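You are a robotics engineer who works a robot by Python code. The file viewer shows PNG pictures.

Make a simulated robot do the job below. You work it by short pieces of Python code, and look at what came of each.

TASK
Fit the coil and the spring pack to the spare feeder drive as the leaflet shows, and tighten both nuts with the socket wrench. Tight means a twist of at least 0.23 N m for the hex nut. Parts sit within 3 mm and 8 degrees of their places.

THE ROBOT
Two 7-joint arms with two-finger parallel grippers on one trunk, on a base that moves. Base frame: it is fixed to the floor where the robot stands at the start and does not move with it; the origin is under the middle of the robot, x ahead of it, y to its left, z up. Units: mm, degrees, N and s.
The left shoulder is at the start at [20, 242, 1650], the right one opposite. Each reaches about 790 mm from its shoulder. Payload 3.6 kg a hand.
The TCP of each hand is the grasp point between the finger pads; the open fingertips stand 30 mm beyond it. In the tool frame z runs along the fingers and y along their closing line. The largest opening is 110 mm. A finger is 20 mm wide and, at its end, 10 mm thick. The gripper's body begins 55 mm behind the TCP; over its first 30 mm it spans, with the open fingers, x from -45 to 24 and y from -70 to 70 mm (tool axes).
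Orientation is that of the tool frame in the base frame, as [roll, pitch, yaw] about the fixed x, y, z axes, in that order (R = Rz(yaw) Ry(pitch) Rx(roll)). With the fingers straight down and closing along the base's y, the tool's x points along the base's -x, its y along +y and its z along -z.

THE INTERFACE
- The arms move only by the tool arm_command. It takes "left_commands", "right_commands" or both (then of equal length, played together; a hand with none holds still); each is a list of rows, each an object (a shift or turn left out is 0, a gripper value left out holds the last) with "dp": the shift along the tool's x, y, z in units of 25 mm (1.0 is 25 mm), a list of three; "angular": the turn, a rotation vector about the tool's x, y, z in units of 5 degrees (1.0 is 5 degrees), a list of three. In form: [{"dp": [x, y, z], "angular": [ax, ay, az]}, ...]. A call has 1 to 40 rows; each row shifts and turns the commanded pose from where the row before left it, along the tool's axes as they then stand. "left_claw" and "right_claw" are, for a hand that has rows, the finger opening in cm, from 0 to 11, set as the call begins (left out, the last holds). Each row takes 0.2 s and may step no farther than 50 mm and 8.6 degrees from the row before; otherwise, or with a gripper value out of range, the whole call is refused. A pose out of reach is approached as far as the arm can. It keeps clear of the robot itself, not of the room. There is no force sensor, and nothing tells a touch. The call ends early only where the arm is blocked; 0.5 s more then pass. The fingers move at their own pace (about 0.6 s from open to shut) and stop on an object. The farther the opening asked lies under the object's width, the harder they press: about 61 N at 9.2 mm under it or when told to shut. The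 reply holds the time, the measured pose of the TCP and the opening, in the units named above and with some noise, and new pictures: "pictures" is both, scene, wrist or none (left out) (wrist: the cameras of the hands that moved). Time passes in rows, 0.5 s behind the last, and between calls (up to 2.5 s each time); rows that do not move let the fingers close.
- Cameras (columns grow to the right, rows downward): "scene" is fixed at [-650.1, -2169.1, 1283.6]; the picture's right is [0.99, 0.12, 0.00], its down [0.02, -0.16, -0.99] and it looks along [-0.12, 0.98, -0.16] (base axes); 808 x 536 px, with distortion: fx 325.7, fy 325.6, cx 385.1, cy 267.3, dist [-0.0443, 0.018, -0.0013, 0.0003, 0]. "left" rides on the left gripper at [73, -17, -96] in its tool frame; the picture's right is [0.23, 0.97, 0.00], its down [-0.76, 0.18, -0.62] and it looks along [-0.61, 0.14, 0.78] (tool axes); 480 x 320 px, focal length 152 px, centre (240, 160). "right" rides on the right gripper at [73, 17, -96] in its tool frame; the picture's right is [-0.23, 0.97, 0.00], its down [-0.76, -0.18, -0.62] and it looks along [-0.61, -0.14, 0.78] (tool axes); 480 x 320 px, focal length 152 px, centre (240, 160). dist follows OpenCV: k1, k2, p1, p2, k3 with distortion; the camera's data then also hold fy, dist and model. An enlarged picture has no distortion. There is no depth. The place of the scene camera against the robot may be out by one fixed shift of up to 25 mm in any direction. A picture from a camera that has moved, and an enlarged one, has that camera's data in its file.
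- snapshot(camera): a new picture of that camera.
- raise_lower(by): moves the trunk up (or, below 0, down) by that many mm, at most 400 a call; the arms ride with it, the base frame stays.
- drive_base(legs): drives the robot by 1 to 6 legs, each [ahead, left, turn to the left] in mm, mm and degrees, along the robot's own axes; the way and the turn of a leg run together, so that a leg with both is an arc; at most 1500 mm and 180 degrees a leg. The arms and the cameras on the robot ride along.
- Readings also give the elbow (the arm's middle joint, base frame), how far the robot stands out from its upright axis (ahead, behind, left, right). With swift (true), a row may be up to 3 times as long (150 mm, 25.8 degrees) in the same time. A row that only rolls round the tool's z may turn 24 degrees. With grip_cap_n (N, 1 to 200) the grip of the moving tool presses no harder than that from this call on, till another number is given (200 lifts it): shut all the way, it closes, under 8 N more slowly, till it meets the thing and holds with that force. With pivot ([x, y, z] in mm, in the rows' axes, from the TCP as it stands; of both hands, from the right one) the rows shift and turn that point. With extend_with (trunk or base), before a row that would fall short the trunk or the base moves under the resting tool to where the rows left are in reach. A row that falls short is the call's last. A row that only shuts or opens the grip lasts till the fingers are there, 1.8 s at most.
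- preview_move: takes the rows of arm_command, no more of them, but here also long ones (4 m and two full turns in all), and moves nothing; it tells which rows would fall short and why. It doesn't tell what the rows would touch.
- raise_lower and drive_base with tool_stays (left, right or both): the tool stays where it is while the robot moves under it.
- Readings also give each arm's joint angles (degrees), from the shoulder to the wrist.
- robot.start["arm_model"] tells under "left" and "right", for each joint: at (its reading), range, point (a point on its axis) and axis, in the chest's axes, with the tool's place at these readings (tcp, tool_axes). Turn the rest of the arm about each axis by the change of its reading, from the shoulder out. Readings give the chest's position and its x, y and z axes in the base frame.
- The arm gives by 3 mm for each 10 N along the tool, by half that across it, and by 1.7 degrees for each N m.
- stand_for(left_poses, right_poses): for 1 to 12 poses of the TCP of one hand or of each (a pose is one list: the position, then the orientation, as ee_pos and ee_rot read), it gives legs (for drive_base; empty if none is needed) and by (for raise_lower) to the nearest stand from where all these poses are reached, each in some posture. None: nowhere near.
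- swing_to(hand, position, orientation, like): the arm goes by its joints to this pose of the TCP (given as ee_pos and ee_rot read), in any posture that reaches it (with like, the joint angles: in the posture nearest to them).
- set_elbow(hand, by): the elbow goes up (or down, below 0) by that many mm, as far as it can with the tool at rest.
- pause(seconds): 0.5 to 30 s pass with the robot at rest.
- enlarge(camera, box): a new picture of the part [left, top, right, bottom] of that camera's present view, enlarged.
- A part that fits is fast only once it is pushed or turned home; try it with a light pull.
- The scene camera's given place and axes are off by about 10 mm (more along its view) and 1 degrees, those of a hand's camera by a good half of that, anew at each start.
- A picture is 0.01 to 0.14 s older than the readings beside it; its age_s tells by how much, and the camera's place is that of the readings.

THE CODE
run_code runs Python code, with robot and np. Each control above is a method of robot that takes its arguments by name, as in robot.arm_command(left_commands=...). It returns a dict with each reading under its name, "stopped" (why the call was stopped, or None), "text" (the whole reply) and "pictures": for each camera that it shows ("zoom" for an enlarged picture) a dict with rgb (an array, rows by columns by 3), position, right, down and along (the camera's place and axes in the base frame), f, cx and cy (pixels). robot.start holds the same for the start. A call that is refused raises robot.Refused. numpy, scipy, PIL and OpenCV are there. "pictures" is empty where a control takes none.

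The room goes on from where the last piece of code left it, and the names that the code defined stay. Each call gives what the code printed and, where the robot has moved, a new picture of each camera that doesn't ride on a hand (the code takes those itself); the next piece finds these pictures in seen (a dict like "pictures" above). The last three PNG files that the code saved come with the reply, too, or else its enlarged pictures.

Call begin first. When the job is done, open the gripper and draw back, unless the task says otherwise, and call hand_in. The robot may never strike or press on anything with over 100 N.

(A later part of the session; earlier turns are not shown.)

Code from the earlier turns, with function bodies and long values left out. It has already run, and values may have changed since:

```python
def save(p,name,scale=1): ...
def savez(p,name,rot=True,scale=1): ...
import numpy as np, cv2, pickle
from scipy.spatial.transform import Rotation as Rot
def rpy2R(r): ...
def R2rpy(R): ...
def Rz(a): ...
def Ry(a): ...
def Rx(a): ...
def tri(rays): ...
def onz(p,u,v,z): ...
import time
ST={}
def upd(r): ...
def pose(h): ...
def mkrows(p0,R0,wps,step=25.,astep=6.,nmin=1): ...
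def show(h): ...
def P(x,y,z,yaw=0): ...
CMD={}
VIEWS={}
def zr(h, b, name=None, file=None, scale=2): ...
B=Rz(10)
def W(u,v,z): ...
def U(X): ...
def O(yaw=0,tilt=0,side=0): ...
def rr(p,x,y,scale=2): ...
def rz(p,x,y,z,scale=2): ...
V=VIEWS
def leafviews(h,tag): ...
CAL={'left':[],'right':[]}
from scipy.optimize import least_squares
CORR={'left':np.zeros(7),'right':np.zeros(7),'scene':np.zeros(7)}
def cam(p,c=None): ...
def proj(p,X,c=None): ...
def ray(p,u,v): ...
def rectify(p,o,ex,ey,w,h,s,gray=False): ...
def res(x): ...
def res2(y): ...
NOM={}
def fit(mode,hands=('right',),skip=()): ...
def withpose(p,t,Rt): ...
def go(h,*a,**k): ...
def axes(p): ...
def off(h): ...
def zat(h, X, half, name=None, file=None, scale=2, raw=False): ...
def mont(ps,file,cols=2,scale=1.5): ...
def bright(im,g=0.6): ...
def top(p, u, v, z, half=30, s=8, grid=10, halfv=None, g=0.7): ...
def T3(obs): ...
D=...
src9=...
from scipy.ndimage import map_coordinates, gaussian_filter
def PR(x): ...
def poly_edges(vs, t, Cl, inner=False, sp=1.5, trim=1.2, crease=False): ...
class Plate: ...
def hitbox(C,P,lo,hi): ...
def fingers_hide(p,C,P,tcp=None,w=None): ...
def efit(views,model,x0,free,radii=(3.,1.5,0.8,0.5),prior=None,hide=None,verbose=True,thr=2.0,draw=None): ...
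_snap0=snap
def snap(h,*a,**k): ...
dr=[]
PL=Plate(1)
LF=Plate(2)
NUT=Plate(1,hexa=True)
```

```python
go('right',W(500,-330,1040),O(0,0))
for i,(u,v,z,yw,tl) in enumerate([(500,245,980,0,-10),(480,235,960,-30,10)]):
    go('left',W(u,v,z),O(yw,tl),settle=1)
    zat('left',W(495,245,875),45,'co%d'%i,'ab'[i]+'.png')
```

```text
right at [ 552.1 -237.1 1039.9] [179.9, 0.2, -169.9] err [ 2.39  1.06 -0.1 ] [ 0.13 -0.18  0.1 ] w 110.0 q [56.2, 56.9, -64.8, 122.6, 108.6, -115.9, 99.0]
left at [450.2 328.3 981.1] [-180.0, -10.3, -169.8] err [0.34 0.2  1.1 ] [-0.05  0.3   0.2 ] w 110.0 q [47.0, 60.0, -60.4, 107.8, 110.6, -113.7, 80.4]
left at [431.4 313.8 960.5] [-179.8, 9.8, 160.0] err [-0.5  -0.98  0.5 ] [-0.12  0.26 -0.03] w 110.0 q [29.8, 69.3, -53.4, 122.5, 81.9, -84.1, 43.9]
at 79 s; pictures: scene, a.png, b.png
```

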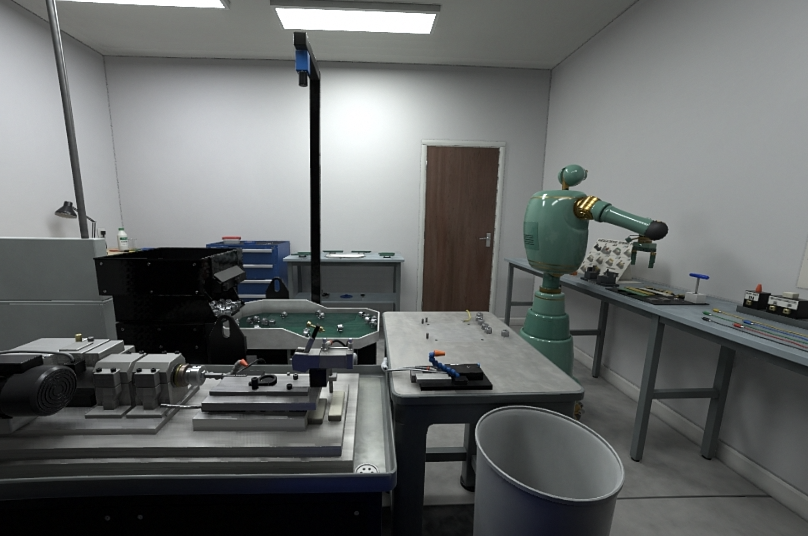

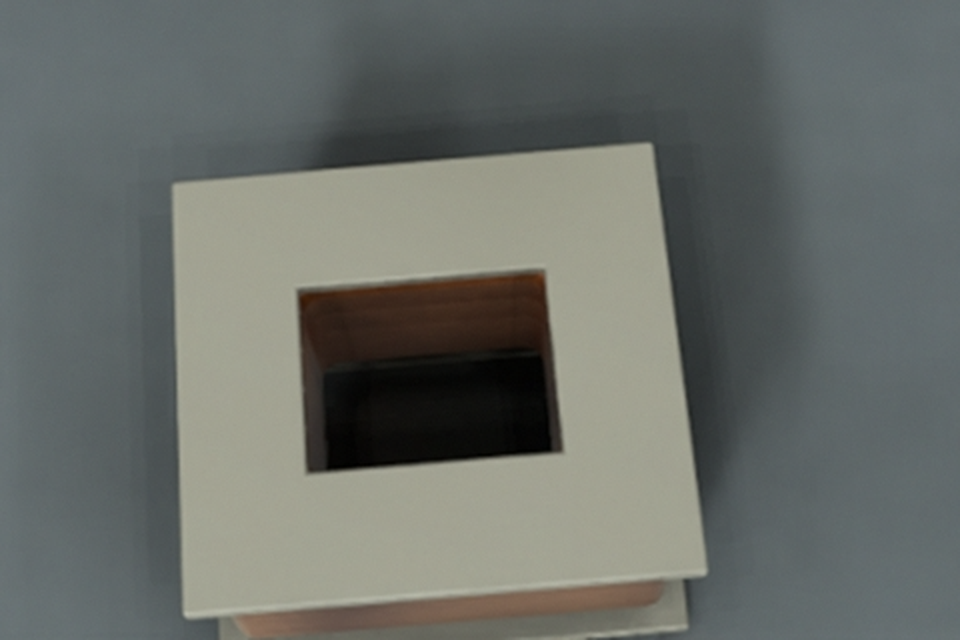

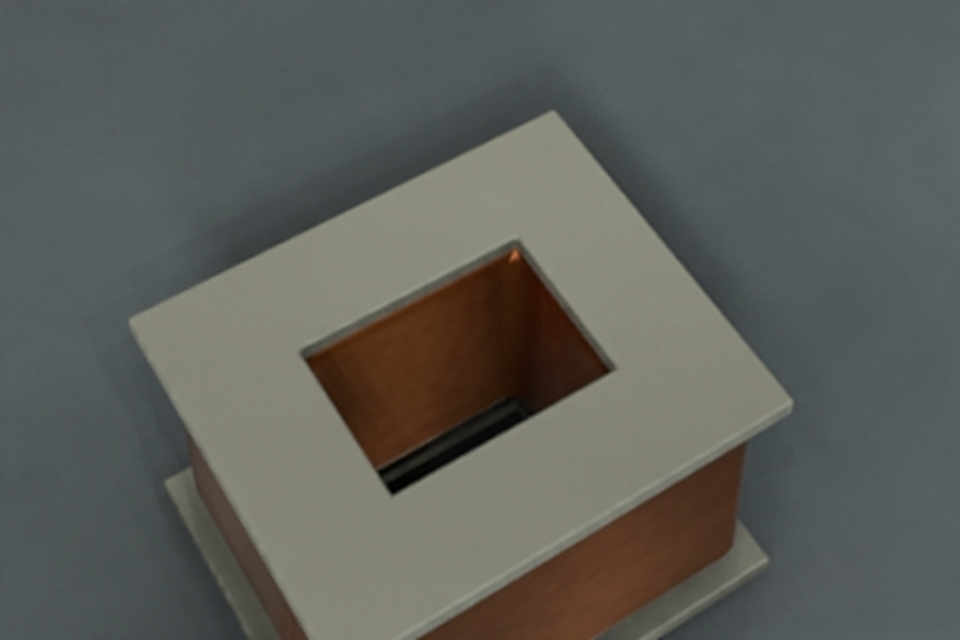

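```python
for k,a,b in [('fl',(172,184),(130,321)),('fr',(652,143),(554,110)),('nr',(707,571),(793,402)),('hfl',(296,288),(301,351)),('hfr',(545,268),(517,238)),('hnl',(307,473),(392,495)),('hnr',(563,453),(616,369)),('bnr',(688,626),(768,560))]:
    print(k,*T3([('co0',*a),('co1',*b)]))
CO=Plate(1,rect=True)
dr=[]
X=T3([('co0',430,370),('co1',457,362)])[0]; print(X)
co=efit([V['co0']],CO,[*X,12,0,0,42,48,1.5,18,24],[0,1,3,6,7,9,10],draw=dr)
co2=efit([V['co1']],CO,co,[0,1,3,6,7,9,10],draw=dr)
mont(dr,'a.png',scale=0.7)
mont([top(V['dc1'],492,-28,898.5,20,12,5,g=0.5),top(V['dc0'],492,-28,898.5,20,12,5,g=0.5),top(V['dc2'],492,-28,898.5,20,12,5,g=0.5)],'b.png',cols=3,scale=1)
```

```text
fl [500.73 276.06 879.46] [0.17, 0.17]
fr [514.45 232.39 879.11] [0.31, 0.31]
nr [476.71 220.74 878.9 ] [0.26, 0.26]
hfl [493.3  261.87 879.72] [0.1, 0.1]
hfr [500.3  239.91 879.15] [0.3, 0.3]
hnl [477.21 256.87 879.6 ] [0.25, 0.25]
hnr [483.94 234.98 879.34] [0.31, 0.31]
bnr [476.73 220.82 850.92] [0.3, 0.3]
[488.88 248.36 878.71]
[488.62 248.22 878.71  17.16   0.     0.    40.06  46.03   1.5   16.63  23.01] n [164] med 0.02
[488.85 248.6  878.71  17.1    0.     0.    40.65  46.14   1.5   15.9   22.58] n [151] med 0.04
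at 79 s; pictures: a.png, b.png
```

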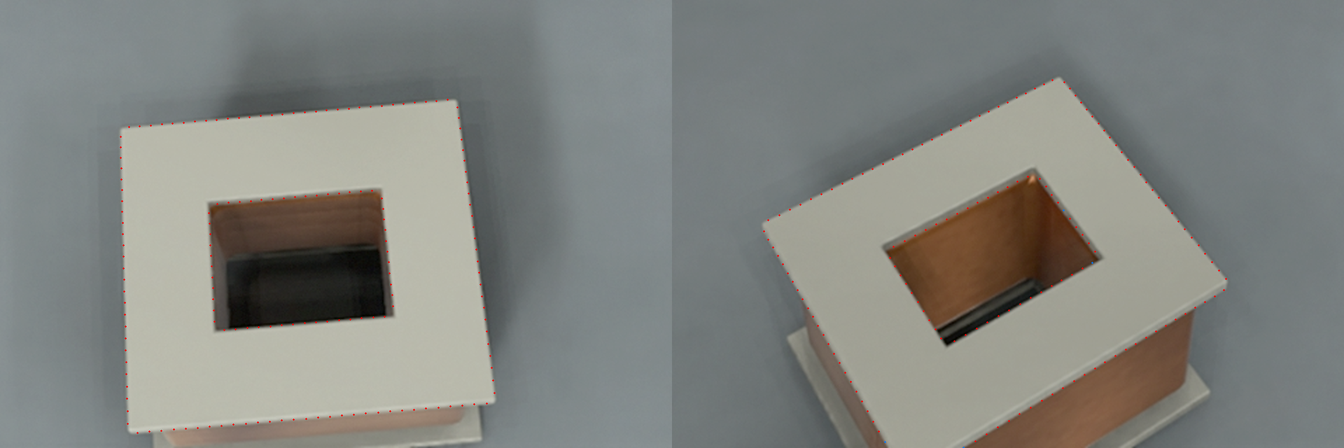

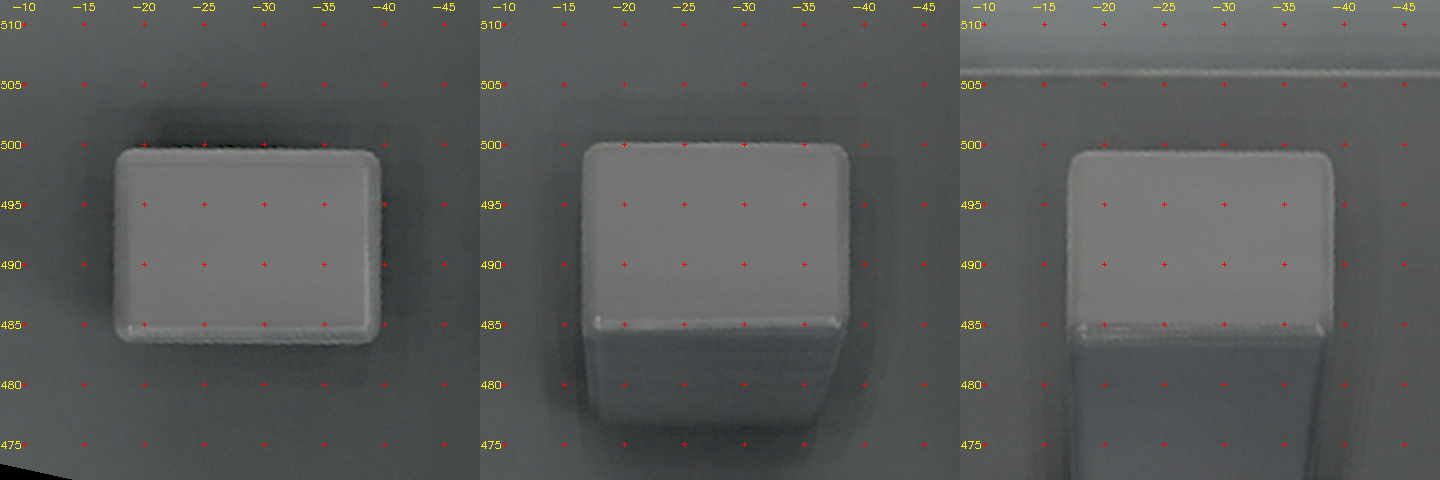

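```python
DV=[]
def dview(h,u,v,z,yw,tl,sd=0):
    go(h,W(u,v,z),O(yw,tl,sd),settle=1,quiet=True)
    if h in CMD:
        p=zat(h,W(492,-28,925),115); DV.append(p); print(h,(u,v,z,yw,tl,sd),ST[h+'_joint angles'])
go('left',W(490,200,1020),O(-20,0),quiet=True)
for a in [(500,-10,1020,0,0),(530,-20,1010,0,-20),(500,-20,1020,-30,0),(490,-20,1020,-60,0),(490,-30,1020,-90,0),(490,0,1030,-90,20),(490,-50,1020,-80,-15),(490,-20,1030,-50,20),(490,-20,1030,-45,0,15),(490,-20,1030,-45,0,-15),(500,-20,1005,-20,-10)]:
    dview('left',*a)
go('left',W(480,260,1030),O(-20,0))
mont(DV,'a.png',cols=4,scale=1)
```

```text
left (500, -10, 1020, 0, 0, 0) [61.9, 24.8, -75.5, 111.6, 107.7, -124.8, 124.3]
left (530, -20, 1010, 0, -20, 0) [65.8, 17.3, -75.7, 85.8, 127.5, -127.0, 112.1]
left (500, -20, 1020, -30, 0, 0) [57.9, 22.0, -71.1, 110.7, 108.0, -131.0, 97.2]
left (490, -20, 1020, -60, 0, 0) [55.0, 21.5, -69.2, 112.4, 108.9, -134.9, 69.8]
left (490, -30, 1020, -90, 0, 0) [53.4, 19.0, -67.3, 111.5, 109.8, -139.0, 42.4]
left (490, 0, 1030, -90, 20, 0) [36.1, 27.1, -45.2, 120.3, 101.4, -125.0, 18.8]
left (490, -50, 1020, -80, -15, 0) [69.3, 9.9, -85.4, 99.0, 122.9, -139.7, 61.7]
left (490, -20, 1030, -50, 20, 0) [45.9, 29.9, -62.9, 125.9, 84.0, -114.5, 65.4]
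left (490, -20, 1030, -45, 0, 15) [66.9, 18.3, -84.2, 114.8, 109.8, -139.6, 100.1]
left (490, -20, 1030, -45, 0, -15) [53.3, 24.6, -62.4, 109.0, 115.7, -125.5, 72.9]
left (500, -20, 1005, -20, -10, 0) [62.5, 19.9, -76.7, 100.9, 116.8, -128.5, 103.5]
left at [ 427.2  340.1 1031.9] [-179.9, -0.1, 169.7] err [-0.36  0.7   1.9 ] [-0.08  0.12 -0.3 ] w 110.0 q [41.3, 71.5, -51.0, 123.3, 106.4, -107.9, 60.9]
at 101 s; pictures: scene, a.png
```

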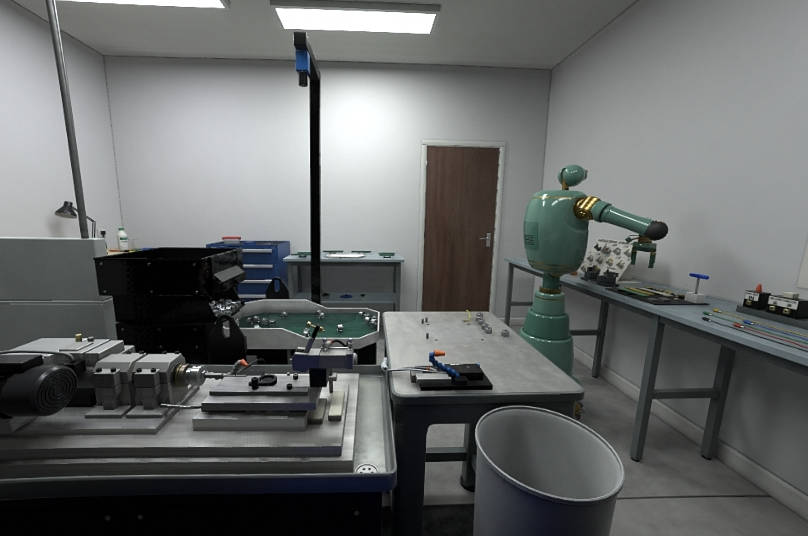

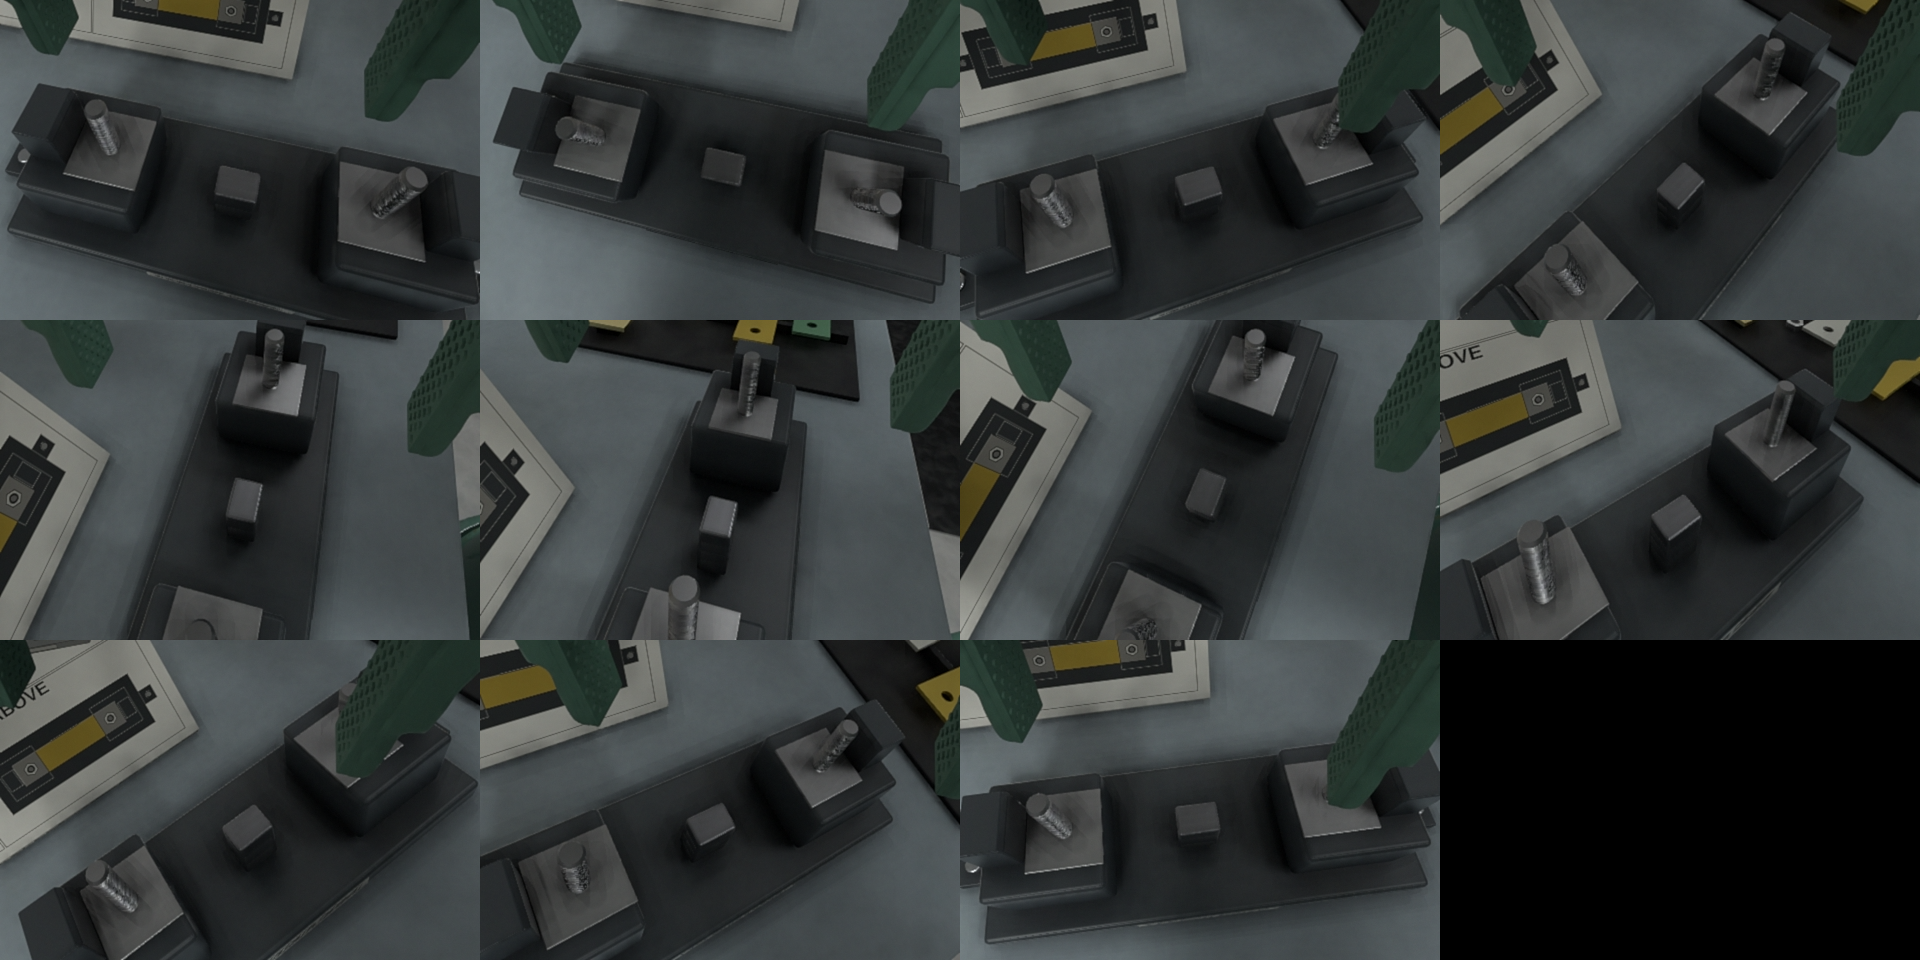

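```python
n0=len(DV)
for a in [(500,-40,1020,0,0),(530,-35,1010,0,-20),(500,-35,1020,30,0),(490,-35,1020,60,0),(490,-28,1020,90,0),(490,-55,1030,90,20),(490,-10,1020,80,-15),(490,-28,1020,120,0),(490,-28,1020,150,0),(490,-35,1030,50,20),(490,-35,1030,45,0,15),(490,-35,1030,45,0,-15),(500,-35,1005,20,-10),(490,-28,1005,90,0)]:
    dview('right',*a)
go('right',W(490,-280,1030),O(60,0))
mont(DV[n0:],'a.png',cols=4,scale=1)
pickle.dump((CAL,VIEWS,DV,NOM),open('cal.pkl','wb'))
```

```text
right (500, -40, 1020, 0, 0, 0) [65.8, 6.0, -80.9, 96.1, 104.9, -121.3, 127.4]
right (530, -35, 1010, 0, -20, 0) [66.4, -0.7, -75.9, 69.4, 123.1, -125.4, 112.1]
right (500, -35, 1020, 30, 0, 0) [62.4, 4.4, -77.0, 95.2, 104.7, -126.7, 98.7]
right (490, -35, 1020, 60, 0, 0) [59.1, 4.0, -74.4, 97.2, 105.3, -131.9, 72.0]
right (490, -28, 1020, 90, 0, 0) [56.7, 2.0, -72.1, 95.8, 104.7, -135.6, 43.0]
right (490, -55, 1030, 90, 20, 0) [42.5, 12.3, -55.9, 110.1, 93.2, -122.1, 24.4]
right (490, -10, 1020, 80, -15, 0) [67.9, -8.3, -84.0, 79.6, 119.7, -140.9, 60.3]
right (490, -28, 1020, 120, 0, 0) [56.0, 2.0, -71.3, 95.8, 104.6, -136.2, 13.2]
right (490, -28, 1020, 150, 0, 0) [54.0, 1.0, -69.0, 95.9, 105.1, -140.5, -15.3]
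right (490, -35, 1030, 50, 20, 0) [44.6, 9.5, -64.4, 113.3, 79.3, -123.2, 71.1]
right (490, -35, 1030, 45, 0, 15) [53.0, 6.2, -63.1, 96.2, 109.6, -128.8, 77.7]
right (490, -35, 1030, 45, 0, -15) [66.8, -0.5, -84.9, 97.6, 108.4, -140.6, 101.9]
right (500, -35, 1005, 20, -10, 0) [62.9, 1.4, -77.3, 84.6, 113.8, -128.9, 105.5]
right (490, -28, 1005, 90, 0, 0) [52.1, 1.1, -69.1, 95.1, 101.2, -138.4, 41.8]
right at [ 532.7 -191.8 1029.2] [180.0, 0.2, -109.9] err [ 1.52 -1.14 -0.8 ] [ 0.19 -0.07  0.1 ] w 110.0 q [46.3, 45.2, -55.6, 123.6, 110.5, -131.5, 52.8]
at 131 s; pictures: scene, a.png
```

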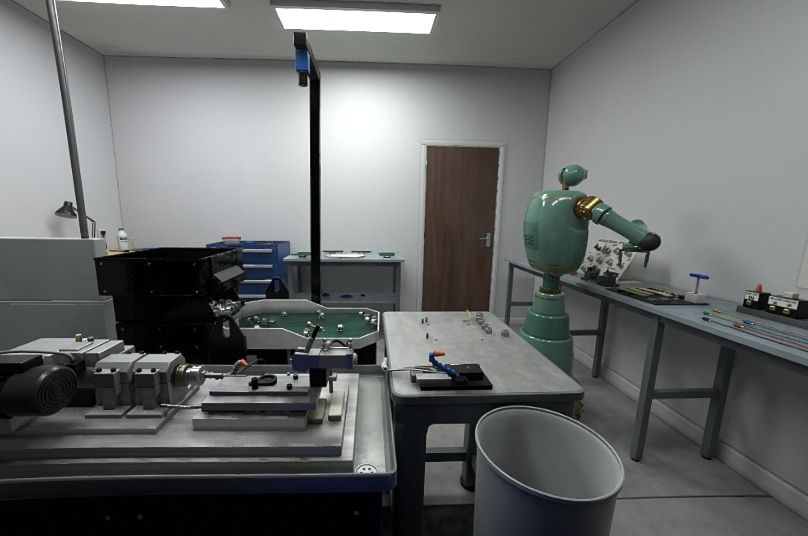

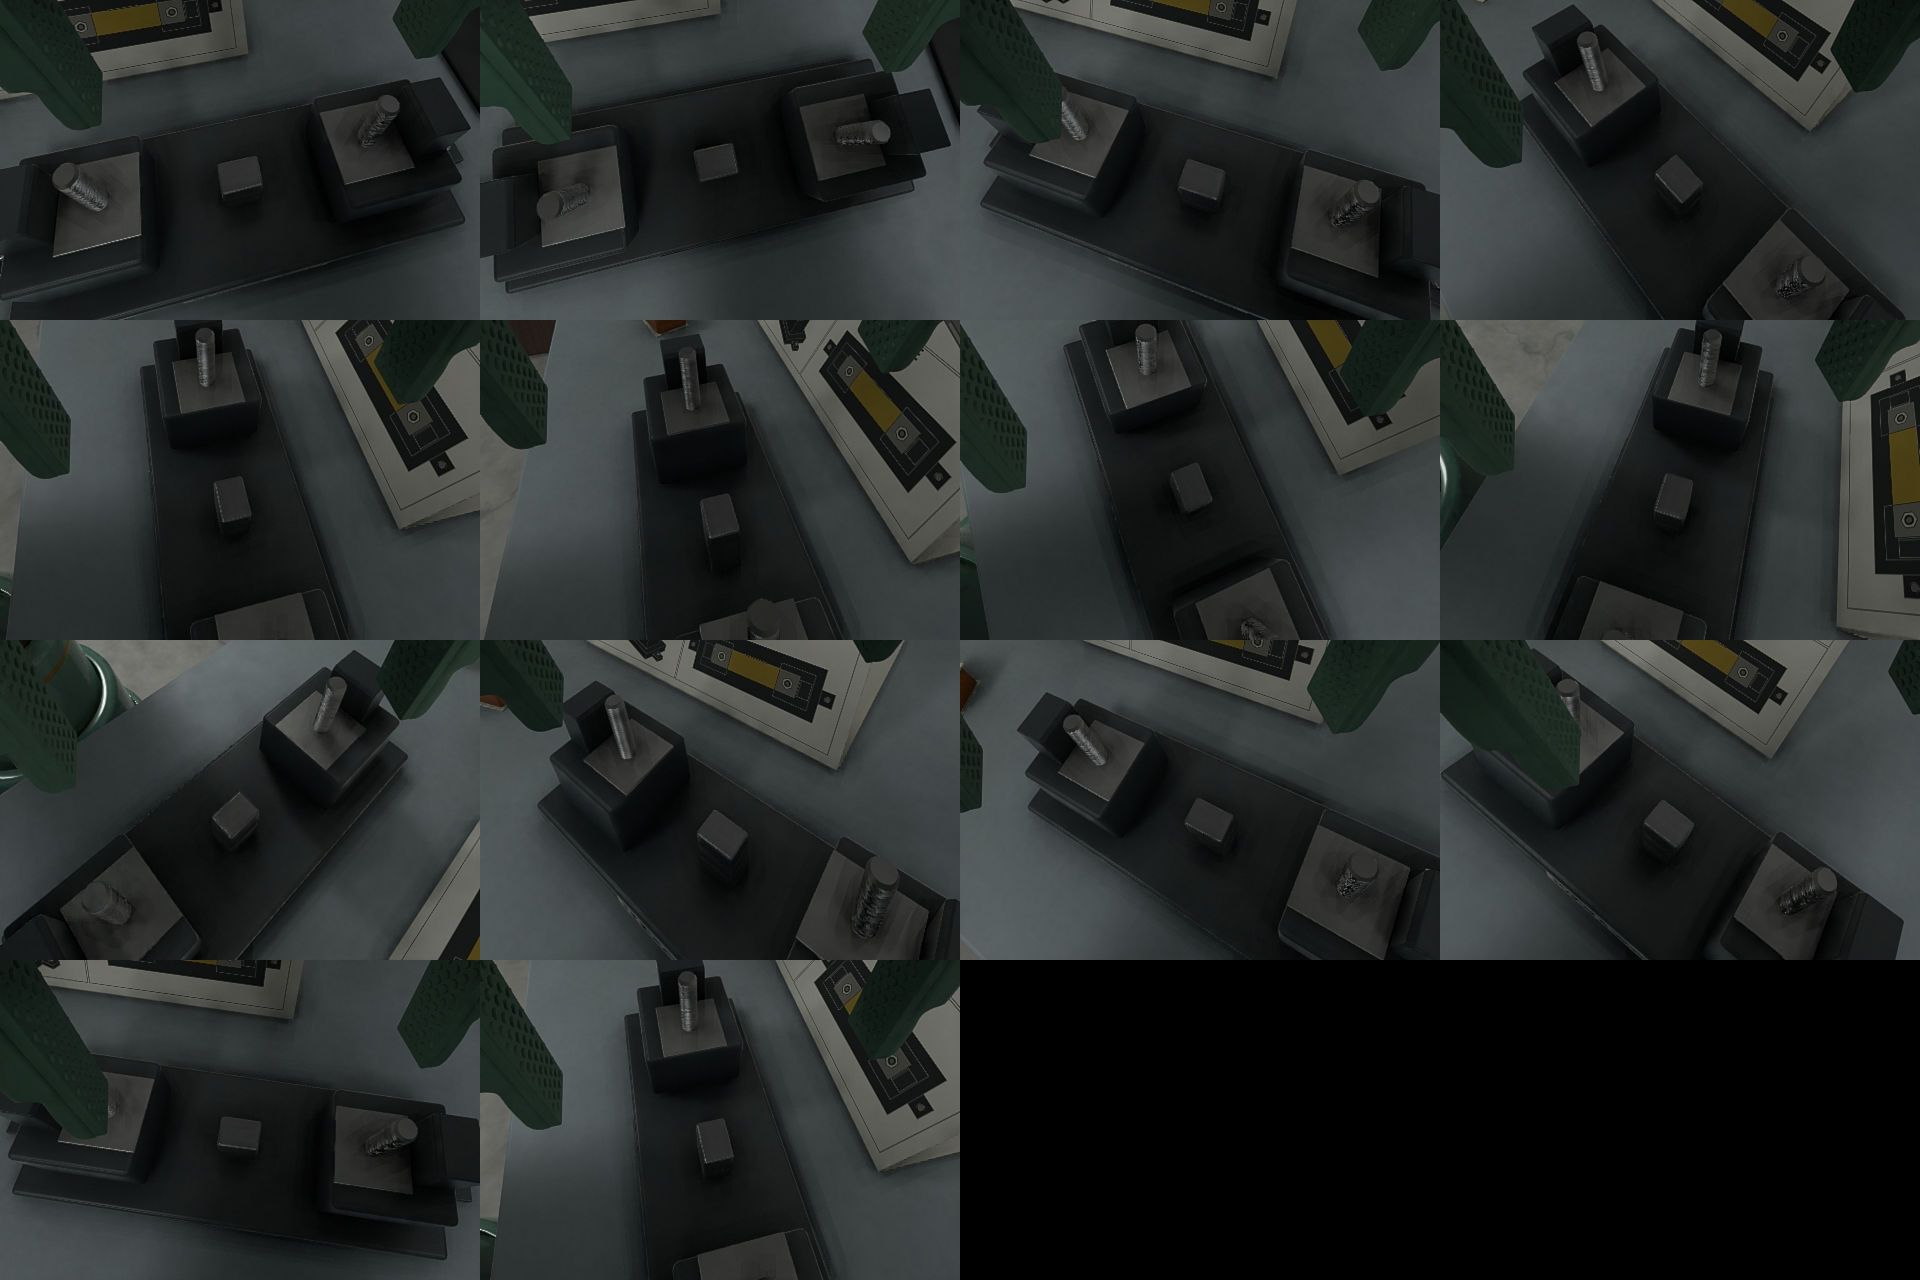

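```python
src10=r'''
class Drive:
    # x: 0-5 pose(seat plane centre); 6 S;7 seat w;8 stud h;9 core top;10 core u;11 core v;12 stud r;
    # 13 ped top;14 ped half u;15 ped inner v;16 ped outer v;17 base top;18 base half u;19 base half v;20 stop top;21 stop half u;22 stop outer v
    def __init__(s,parts=('seat','stud','core','ped','base','stop'),stack=0,coil=False,sides=(1,-1)): s.parts=parts; s.stack=stack; s.coil=coil; s.sides=sides
    def boxes(s,x):
        b=[('core',(-x[10]/2,-x[11]/2,x[17]),(x[10]/2,x[11]/2,x[9]),1.0),('base',(-x[18],-x[19],x[17]-15),(x[18],x[19],x[17]),2.0)]
        for g in(1,-1):
            for nm,hu,v0,v1,z0,z1,r in(('ped',x[14],x[15],x[16],x[17],x[13],2.0),('stop',x[21],x[6]/2+19.5,x[22],x[13],x[20],1.0),('seat',x[7]/2,x[6]/2-x[7]/2,x[6]/2+x[7]/2,x[13],0,0.)):
                a,c=sorted([g*v0,g*v1]); b.append((nm if g in s.sides else '_',(-hu,a,z0),(hu,c,z1),r))
        return b
    def select(s,x,C):
        o,R=PR(x); Cl=R.T@(C-o); E=[]
        for k,(nm,lo,hi,r) in enumerate(s.boxes(x)):
            if nm not in s.parts: continue
            for ax in range(3):
                a1,a2=[(1,2),(0,2),(0,1)][ax]
                for s1 in(0,1):
                    for s2 in(0,1):
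                        if ax<2 and s2==0: continue
                        if ax==2 and nm in('seat','base'): continue
                        if nm=='stop' and ax==0 and (s1==0)==(lo[1]>0): continue
                        f1=Cl[a1]>hi[a1] if s1 else Cl[a1]<lo[a1]; f2=Cl[a2]>hi[a2] if s2 else Cl[a2]<lo[a2]
                        if f1==f2 and nm!='seat': continue
                        L=hi[ax]-lo[ax]; tr=(r+2.5 if nm=='stop' else r+1)/L
                        for t in np.linspace(tr,1-tr,int(L/{'seat':1.5,'core':1.,'base':6}.get(nm,3))): E.append((k,ax,s1,s2,t))
        St=[]
        if 'stud' in s.parts:
            for g in s.sides:
                for a in np.radians(np.arange(-80,81,8)): St.append((g,0,a))
                d=Cl-np.array([0,g*x[6]/2,x[8]])
                if np.hypot(*d[:2])>0.15*d[2]:
                    for z in np.arange(2,x[8]-s.stack-1,1.5): St+= [(g,1,z),(g,-1,z)]
        sel=[np.array(E).reshape(-1,5),np.array(St).reshape(-1,3),Cl,None]
        P,T=s.lpts(x,sel); hid=np.zeros(len(P),bool); nE=len(E)
        bx=s.boxes(x); own=np.r_[sel[0][:,0],-np.ones(len(St))]
        for k,(nm,lo,hi,r) in enumerate(bx):
            if r==0: continue
            hid|=hitbox(Cl,P,np.array(lo)-[.7,.7,0],np.array(hi)+[.7,.7,0])&(own!=k)
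        for g in(1,-1):
            hid|=hitbox(Cl,P,[-6,g*x[6]/2-6,0],[6,g*x[6]/2+6,x[8]+1])&(own>=0)
        if s.stack: hid|=hitbox(Cl,P,[-20.5,-88.5,-1],[20.5,88.5,s.stack+.5])
        if s.coil: hid|=hitbox(Cl,P,[-21,-24,x[17]],[21,24,x[17]+29])
        sel[3]=~hid
        return sel
    def lpts(s,x,sel):
        E,St,Cl,keep=sel; bx=s.boxes(x); P=np.zeros((0,3)); T=np.zeros((0,3))
        if len(E):
            k=E[:,0].astype(int); ax=E[:,1].astype(int); lo=np.array([b[1] for b in bx])[k]; hi=np.array([b[2] for b in bx])[k]; r=np.array([b[3] for b in bx])[k]
            a1=np.array([1,0,0])[ax]; a2=np.array([2,2,1])[ax]; i=np.arange(len(E))
            P=np.zeros((len(E),3)); T=np.zeros((len(E),3)); N=np.zeros((len(E),3)); T[i,ax]=1
            P[i,ax]=lo[i,ax]+(hi-lo)[i,ax]*E[:,4]
            for aa,ss in((a1,E[:,2]),(a2,E[:,3])):
                P[i,aa]=np.where(ss>0,hi[i,aa]-r,lo[i,aa]+r); N[i,aa]=2*ss-1
            m=np.cross(T,P-Cl); m/=np.linalg.norm(m,axis=1)[:,None]; m*=np.sign((m*N).sum(1))[:,None]; P=P+m*r[:,None]
        P2=[];T2=[]
        for g in(1,-1):
            S_=St[St[:,0]==g]
            if not len(S_): continue
            c=np.array([0,g*x[6]/2,x[8]]); d=c-Cl; a0=np.arctan2(d[1],d[0]); tn=np.hypot(*d[:2])/abs(d[2])
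            a=a0+np.where(S_[:,1]==0,S_[:,2],S_[:,1]*np.pi/2); m=np.c_[np.cos(a),np.sin(a),0*a]
            topc=(S_[:,1]==0)&(np.cos(S_[:,2])*tn>1.0)
            rr_=np.where(topc,x[12]-1,x[12]); zz=np.where(S_[:,1]==0,np.where(topc,0,-1.),-S_[:,2])
            P2.append(c+m*rr_[:,None]+np.outer(zz,[0,0,1])); T2.append(np.where((S_[:,1]==0)[:,None],np.c_[-m[:,1],m[:,0],0*a],[0,0,1.]))
        P=np.vstack([P]+P2); T=np.vstack([T]+T2)
        return (P,T) if keep is None else (P[keep],T[keep])
    def pts(s,x,sel):
        o,R=PR(x); P,T=s.lpts(x,sel); return P@R.T+o,T@R.T
'''
open('h10.py','w').write(src10); exec(src10)
s9=open('h9.py').read().replace("    if verbose: print(x,'n'","    global LASTOBS; LASTOBS=obs\n    if verbose: print(x[:max(6,max(free)+1)],'n'")
s9=s9.replace("def __init__(s,nh=1,hexa=False,rect=False): s.nh=nh; s.hexa=hexa; s.rect=rect","def __init__(s,nh=1,hexa=False,rect=False,crease=False): s.nh=nh; s.hexa=hexa; s.rect=rect; s.crease=crease or hexa or rect").replace("crease=s.hexa or s.rect","crease=s.crease").replace("if s.hexa: H.append((k,a,0))","if s.crease: H.append((k,a,0))")
s9=s9[:s9.index('_snap0=snap')]
open('h9b.py','w').write(s9); exec(s9)
PL=Plate(1,crease=True);LF=Plate(2);NUT=Plate(1,hexa=True);CO=Plate(1,rect=True)
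DX=np.array([492,-28,911,0.25,0,0,137,38,43,-12.5,16,22,5,-2,30,49.5,110,-42,45,122,28,13.5,109])
dr=[]
D0=Drive(('seat','core','stud')); DA=Drive()
XS=[efit([p],D0,DX,[0,1,2,3,4,5],radii=(3,2,1,0.6),prior={4:0.3,5:0.3},thr=1.2,draw=dr) for p in DV]
mont([dr[i] for i in (0,4,7,11,14,19)],'a.png',scale=1)
```

```text
[490.74 -28.8  908.18   0.4   -0.23   0.98] n [301] med 0.16
[489.8  -28.2  908.53   0.82   1.11   2.56] n [284] med 0.16
[489.43 -28.83 909.64  -0.15   0.94  -1.39] n [263] med 0.13
[490.33 -28.38 909.39  -0.52  -0.19  -0.18] n [304] med 0.11
[490.22 -29.09 908.64  -0.41  -0.45  -0.35] n [269] med 0.11
[489.98 -29.56 908.99  -0.35  -0.1   -0.35] n [300] med 0.13
[490.24 -28.06 908.78  -0.42  -0.05  -0.56] n [305] med 0.12
[490.31 -28.99 909.36  -0.35  -0.    -0.42] n [282] med 0.14
[490.13 -27.61 909.93  -0.12   0.6   -1.21] n [217] med 0.09
[489.8  -28.68 910.15  -0.2    0.65  -0.43] n [308] med 0.12
[490.03 -28.63 909.13  -0.57   0.24  -0.52] n [276] med 0.15
[491.61 -27.83 911.51  -0.35  -0.06  -0.04] n [365] med 0.12
[491.45 -28.35 910.95  -0.2   -0.52   0.07] n [373] med 0.15
[490.79 -27.58 911.82  -0.33  -0.02  -0.18] n [287] med 0.13
[491.25 -26.91 911.02  -0.17   0.12  -0.07] n [320] med 0.10
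[489.83 -27.5  912.31  -0.16  -0.43   0.  ] n [272] med 0.07
[490.01 -27.68 912.01  -0.36   0.08   0.17] n [283] med 0.14
[490.68 -27.31 910.64  -0.19   0.01  -0.32] n [301] med 0.10
[489.2  -27.38 911.65  -0.34  -0.49  -0.06] n [279] med 0.10
[489.36 -27.64 910.87  -0.1   -0.02   0.1 ] n [340] med 0.11
[490.61 -27.73 910.97  -0.07   0.31  -0.05] n [310] med 0.11
[491.23 -27.99 911.48  -0.32  -0.25  -0.16] n [356] med 0.14
[490.7  -27.69 910.78  -0.46  -0.16  -0.17] n [252] med 0.13
[491.51 -27.88 909.92  -0.55  -0.9   -0.29] n [274] med 0.08
[490.16 -27.2  910.87  -0.28  -0.48  -0.24] n [261] med 0.08
at 131 s; pictures: a.png
```

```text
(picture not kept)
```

```python
DX[:6]=[490.5,-28,910.5,-0.25,0,0]
def perturbed(p,d):
    q=dict(p); t,Rt=p['tcp']; return withpose(q,t+d[:3],Rot.from_rotvec(np.radians(d[3:])).as_matrix()@Rt)
XS=[]
for p in DV:
    x=DX.copy(); 
    if p['hand']=='left': x[:3]=[490.1,-28.7,909]
    x=efit([p],D0,x,[0,1,2],radii=(2,1.2,0.8),thr=1.2,verbose=False); XS.append(x)
PERT=[np.r_[-W(*(x[:3]-DX[:3])),0,0,0] for x in XS]
def joint(model,DX,PERT,dims,radii,usecorr=True,nfev=8):
    OBS=[]
    for p,d in zip(DV,PERT):
        q=perturbed(p,d); efit([q],model,DX,[0,1,2],radii=radii,thr=1.2,verbose=False,prior={0:.02,1:.02,2:.02}); OBS.append(LASTOBS[0])
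    gi=[0,1,2,3]+dims; ng=12+len(gi)
    def unpack(y):
        c={'left':np.r_[y[:6],0],'right':np.r_[y[6:12],0]}; x=DX.copy(); x[gi]=y[12:ng]; return c,x,y[ng:].reshape(-1,6)
    def f(y):
        c,x,pe=unpack(y); out=[]
        for p,d,(q0,sel,ok,q,n,sc,wt) in zip(DV,pe,OBS):
            e=(((proj(perturbed(p,d),model.pts(x,sel)[0],c[p['hand']])-q)*n).sum(1)/sc*wt)[ok]
            e=np.sign(e)*np.sqrt(np.log1p((e/0.2)**2))*0.45
            out.append(e); out.append(d/np.array([.45,.45,.45,.12,.12,.12]))
        out.append((y[:12]-y00)/np.array([1.2,1.2,1.2,.15,.15,.15]*2))
        return np.concatenate(out)
    y0=np.r_[CORR['left'][:6],CORR['right'][:6],DX[gi],np.ravel(PERT)]
    m=len(f(y0)); Sp=np.zeros((m,len(y0)),bool); Sp[:,:ng]=1; k=0
    for i,o in enumerate(OBS):
        n=o[2].sum()+6; Sp[k:k+n,ng+6*i:ng+6*i+6]=1; k+=n
    from scipy.optimize._numdiff import approx_derivative, group_columns
    from scipy.sparse import csr_matrix
    Ss=csr_matrix(Sp); gr=np.r_[np.arange(ng),np.tile(np.arange(6)+ng,len(DV))]
    y=y0.copy()
    for it in range(nfev):
        r=f(y); J=approx_derivative(f,y,method='2-point',abs_step=1e-4,f0=r,sparsity=(Ss,gr)); Hh=(J.T@J).toarray()+1e-4*np.eye(len(y)); st=np.linalg.solve(Hh,-J.T@r)
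        for a in(1,.5,.2):
            if (f(y+a*st)**2).sum()<(r**2).sum(): y=y+a*st; break
    c,x,pe=unpack(y); sd=np.sqrt(np.diag(np.linalg.inv(Hh)))[:ng]
    print('cost',(f(y)**2).sum(),m); print(c); print(x); print('sd',sd); print('pert rms',np.sqrt((pe**2).mean(0)))
    return c,x,list(pe)
y00=np.r_[CORR['left'][:6],CORR['right'][:6]]
t0=time.time()
for it in range(2):
    c,DX,PERT=joint(D0,DX,PERT,[6,7,8,9,10,11,12],(0.8,),nfev=5); CORR.update(c); print(time.time()-t0)
```

```text
cost 634.8922721850146 7507
{'left': array([ 2.29, -7.49, -7.38, -0.02,  0.34,  0.13,  0.  ]), 'right': array([ 4.86,  0.19, 11.73, -0.06, -0.53, -0.55,  0.  ])}
[490.17 -28.53 911.11  -0.23   0.     0.   136.06  38.23  43.11 -11.54  16.01  21.86   4.93  -2.    30.    49.5  110.   -42.    45.   122.    28.    13.5
 109.  ]
sd [0.28 0.36 0.72 0.06 0.07 0.08 0.24 0.34 0.64 0.05 0.07 0.07 0.16 0.16 0.56 0.09 0.6  0.17 0.2  0.1  0.08 0.1  0.02]
pert rms [0.21 0.25 0.32 0.04 0.04 0.05]
3.795583724975586
cost 662.0225134801324 7889
{'left': array([ 2.34, -7.47, -7.36, -0.02,  0.33,  0.12,  0.  ]), 'right': array([ 4.89,  0.22, 11.71, -0.06, -0.54, -0.54,  0.  ])}
[490.18 -28.55 911.1   -0.24   0.     0.   136.06  38.26  43.13 -11.49  16.02  21.89   4.93  -2.    30.    49.5  110.   -42.    45.   122.    28.    13.5
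 109.  ]
sd [0.28 0.36 0.72 0.05 0.07 0.08 0.24 0.34 0.64 0.05 0.07 0.07 0.16 0.16 0.56 0.09 0.6  0.17 0.2  0.1  0.08 0.11 0.02]
pert rms [0.2  0.25 0.31 0.04 0.04 0.05]
7.915611505508423
at 131 s; pictures: none, as the robot has not moved
```

```python
QV=[perturbed(p,d) for p,d in zip(DV,PERT)]
dr=[]
DB=Drive(('ped','base','stop'))
DX2=efit(QV,DB,DX,list(range(13,23)),radii=(3,2,1.2,0.8),thr=1.2,draw=dr)
mont([dr[i] for i in (0,4,11,16)],'a.png',scale=1)
```

```text
[490.18 -28.55 911.1   -0.24   0.     0.   136.06  38.26  43.13 -11.49  16.02  21.89   4.93  -2.25  29.4   48.87 109.67 -48.19  44.94 125.87  28.07  13.81
 107.84] n [139, 228, 110, 142, 147, 153, 145, 112, 81, 146, 131, 151, 220, 110, 160, 150, 172, 163, 168, 138, 105, 186, 87, 166, 174] med 0.18
at 131 s; pictures: a.png
```

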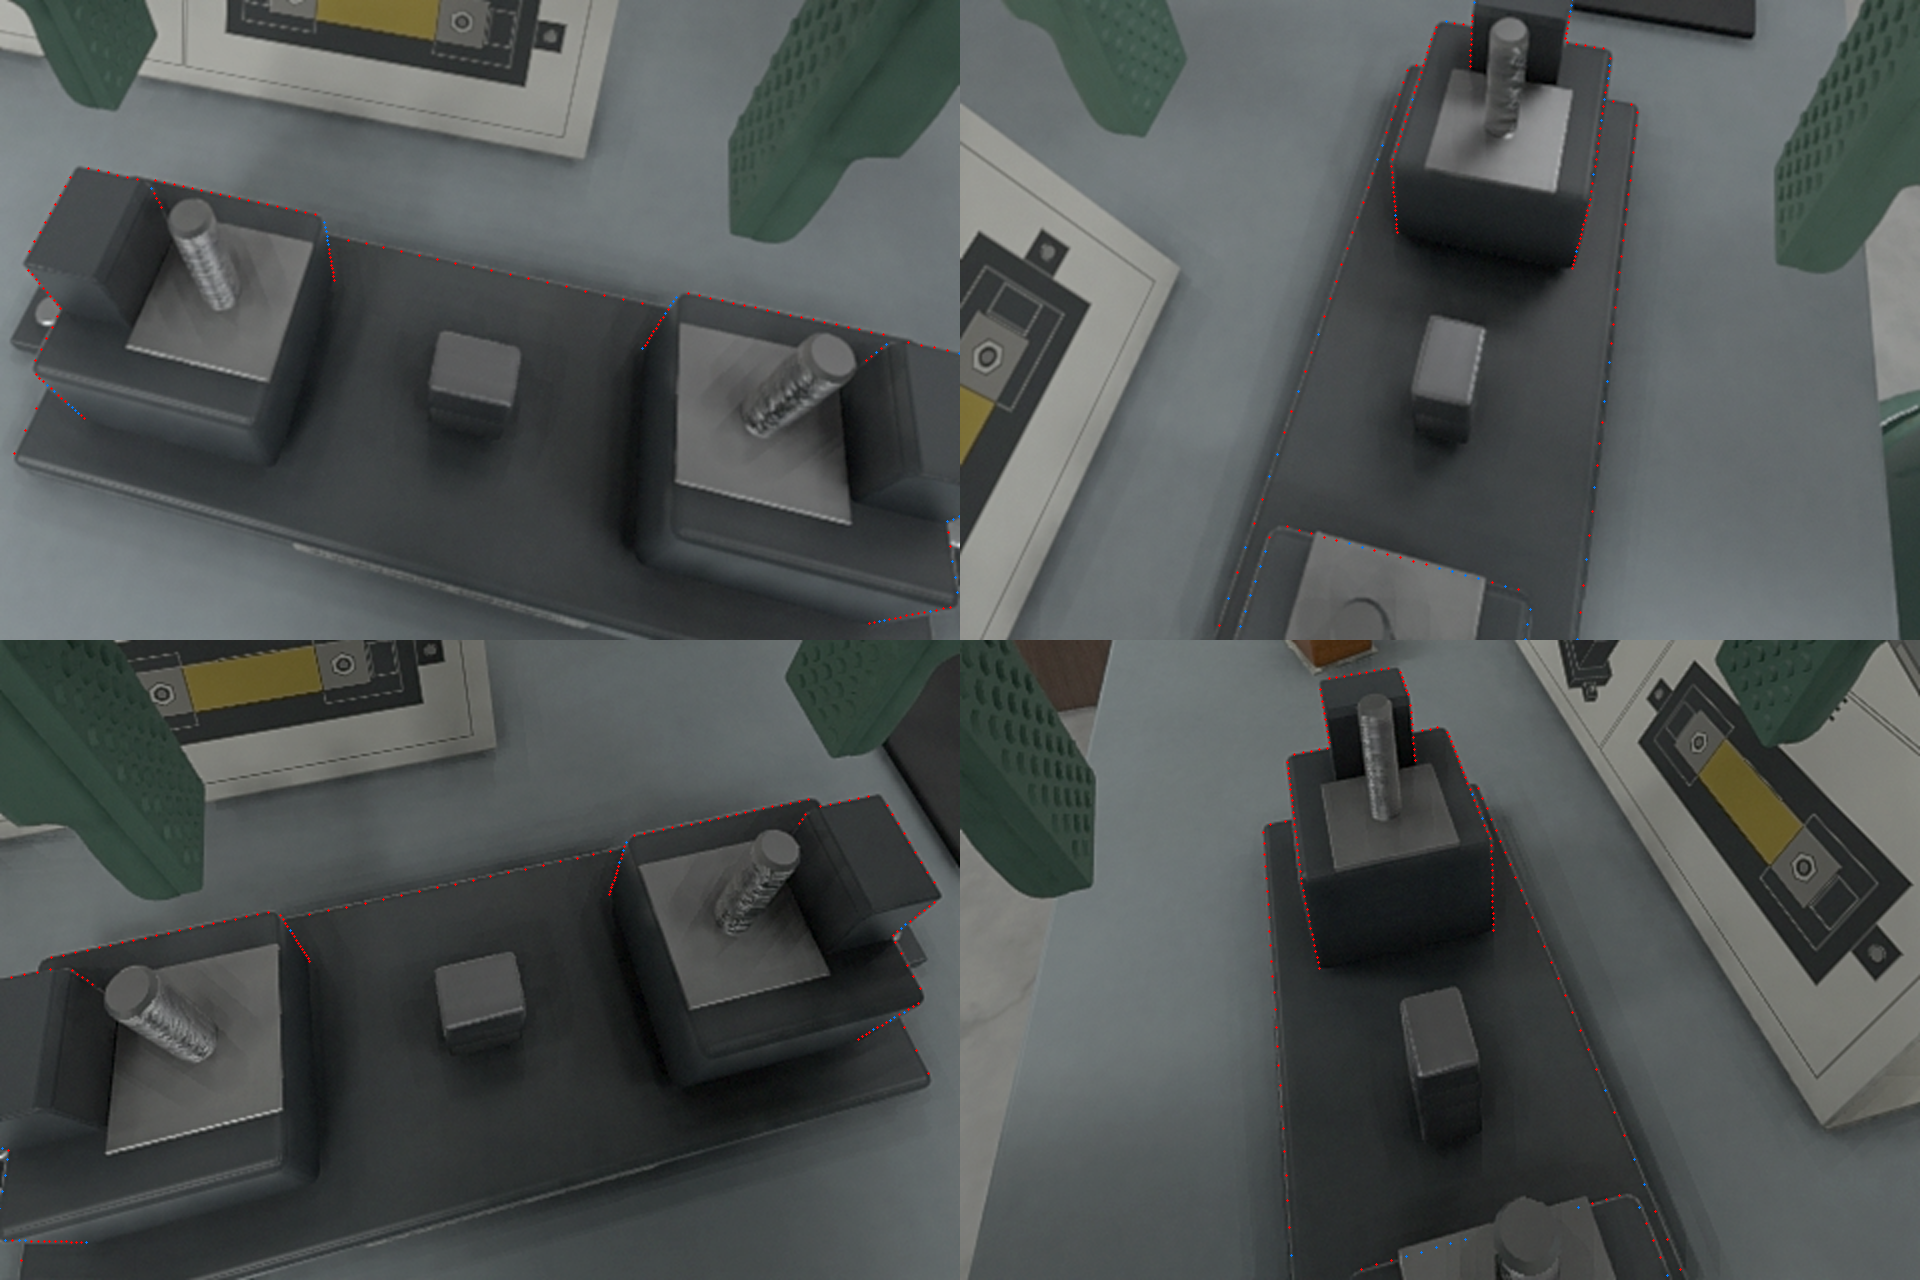

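```python
DX=DX2.copy()
pickle.dump((DX,CORR,NOM),open('cal2.pkl','wb'))
for k,a,b in [('nr',(707,571),(793,402)),('bnr',(688,626),(768,560))]:
    print(k,*T3([('co0',*a),('co1',*b)]))
print(T3([('dz0',496,149),('dz1',492,69),('dz2',511,245)]))
go('left',W(488.5,248,950),O(-73,0),claw=70,settle=2)
p=zat('left',W(488.5,248,872),55,'co2','a.png')
dr=[]
co=efit([p],CO,[488.6,248.3,880,17.1,0,0,40,46,1.5,17,23],[0,1,2,3],draw=dr); mont(dr,'b.png',1,1)
print(off('left'),U(off('left')))
```

```text
nr [477.52 220.74 879.82] [0.06, 0.06]
bnr [477.55 220.72 851.74] [0.08, 0.08]
(array([589.9 , -54.56, 854.42]), [0.88, 0.93, 0.3])
left at [439.1 329.4 950.6] [-179.7, -0.1, 117.0] err [1.09 0.34 0.6 ] [-0.05  0.31  0.  ] w 69.9 q [32.9, 62.9, -52.3, 114.6, 91.9, -100.7, 2.8]
[490.84 247.58 879.56  17.26   0.     0.  ] n [139] med 0.03
[ 1.07 -0.33  1.2 ] [ 1.   -0.51  1.2 ]
at 133 s; pictures: scene, a.png, b.png
```

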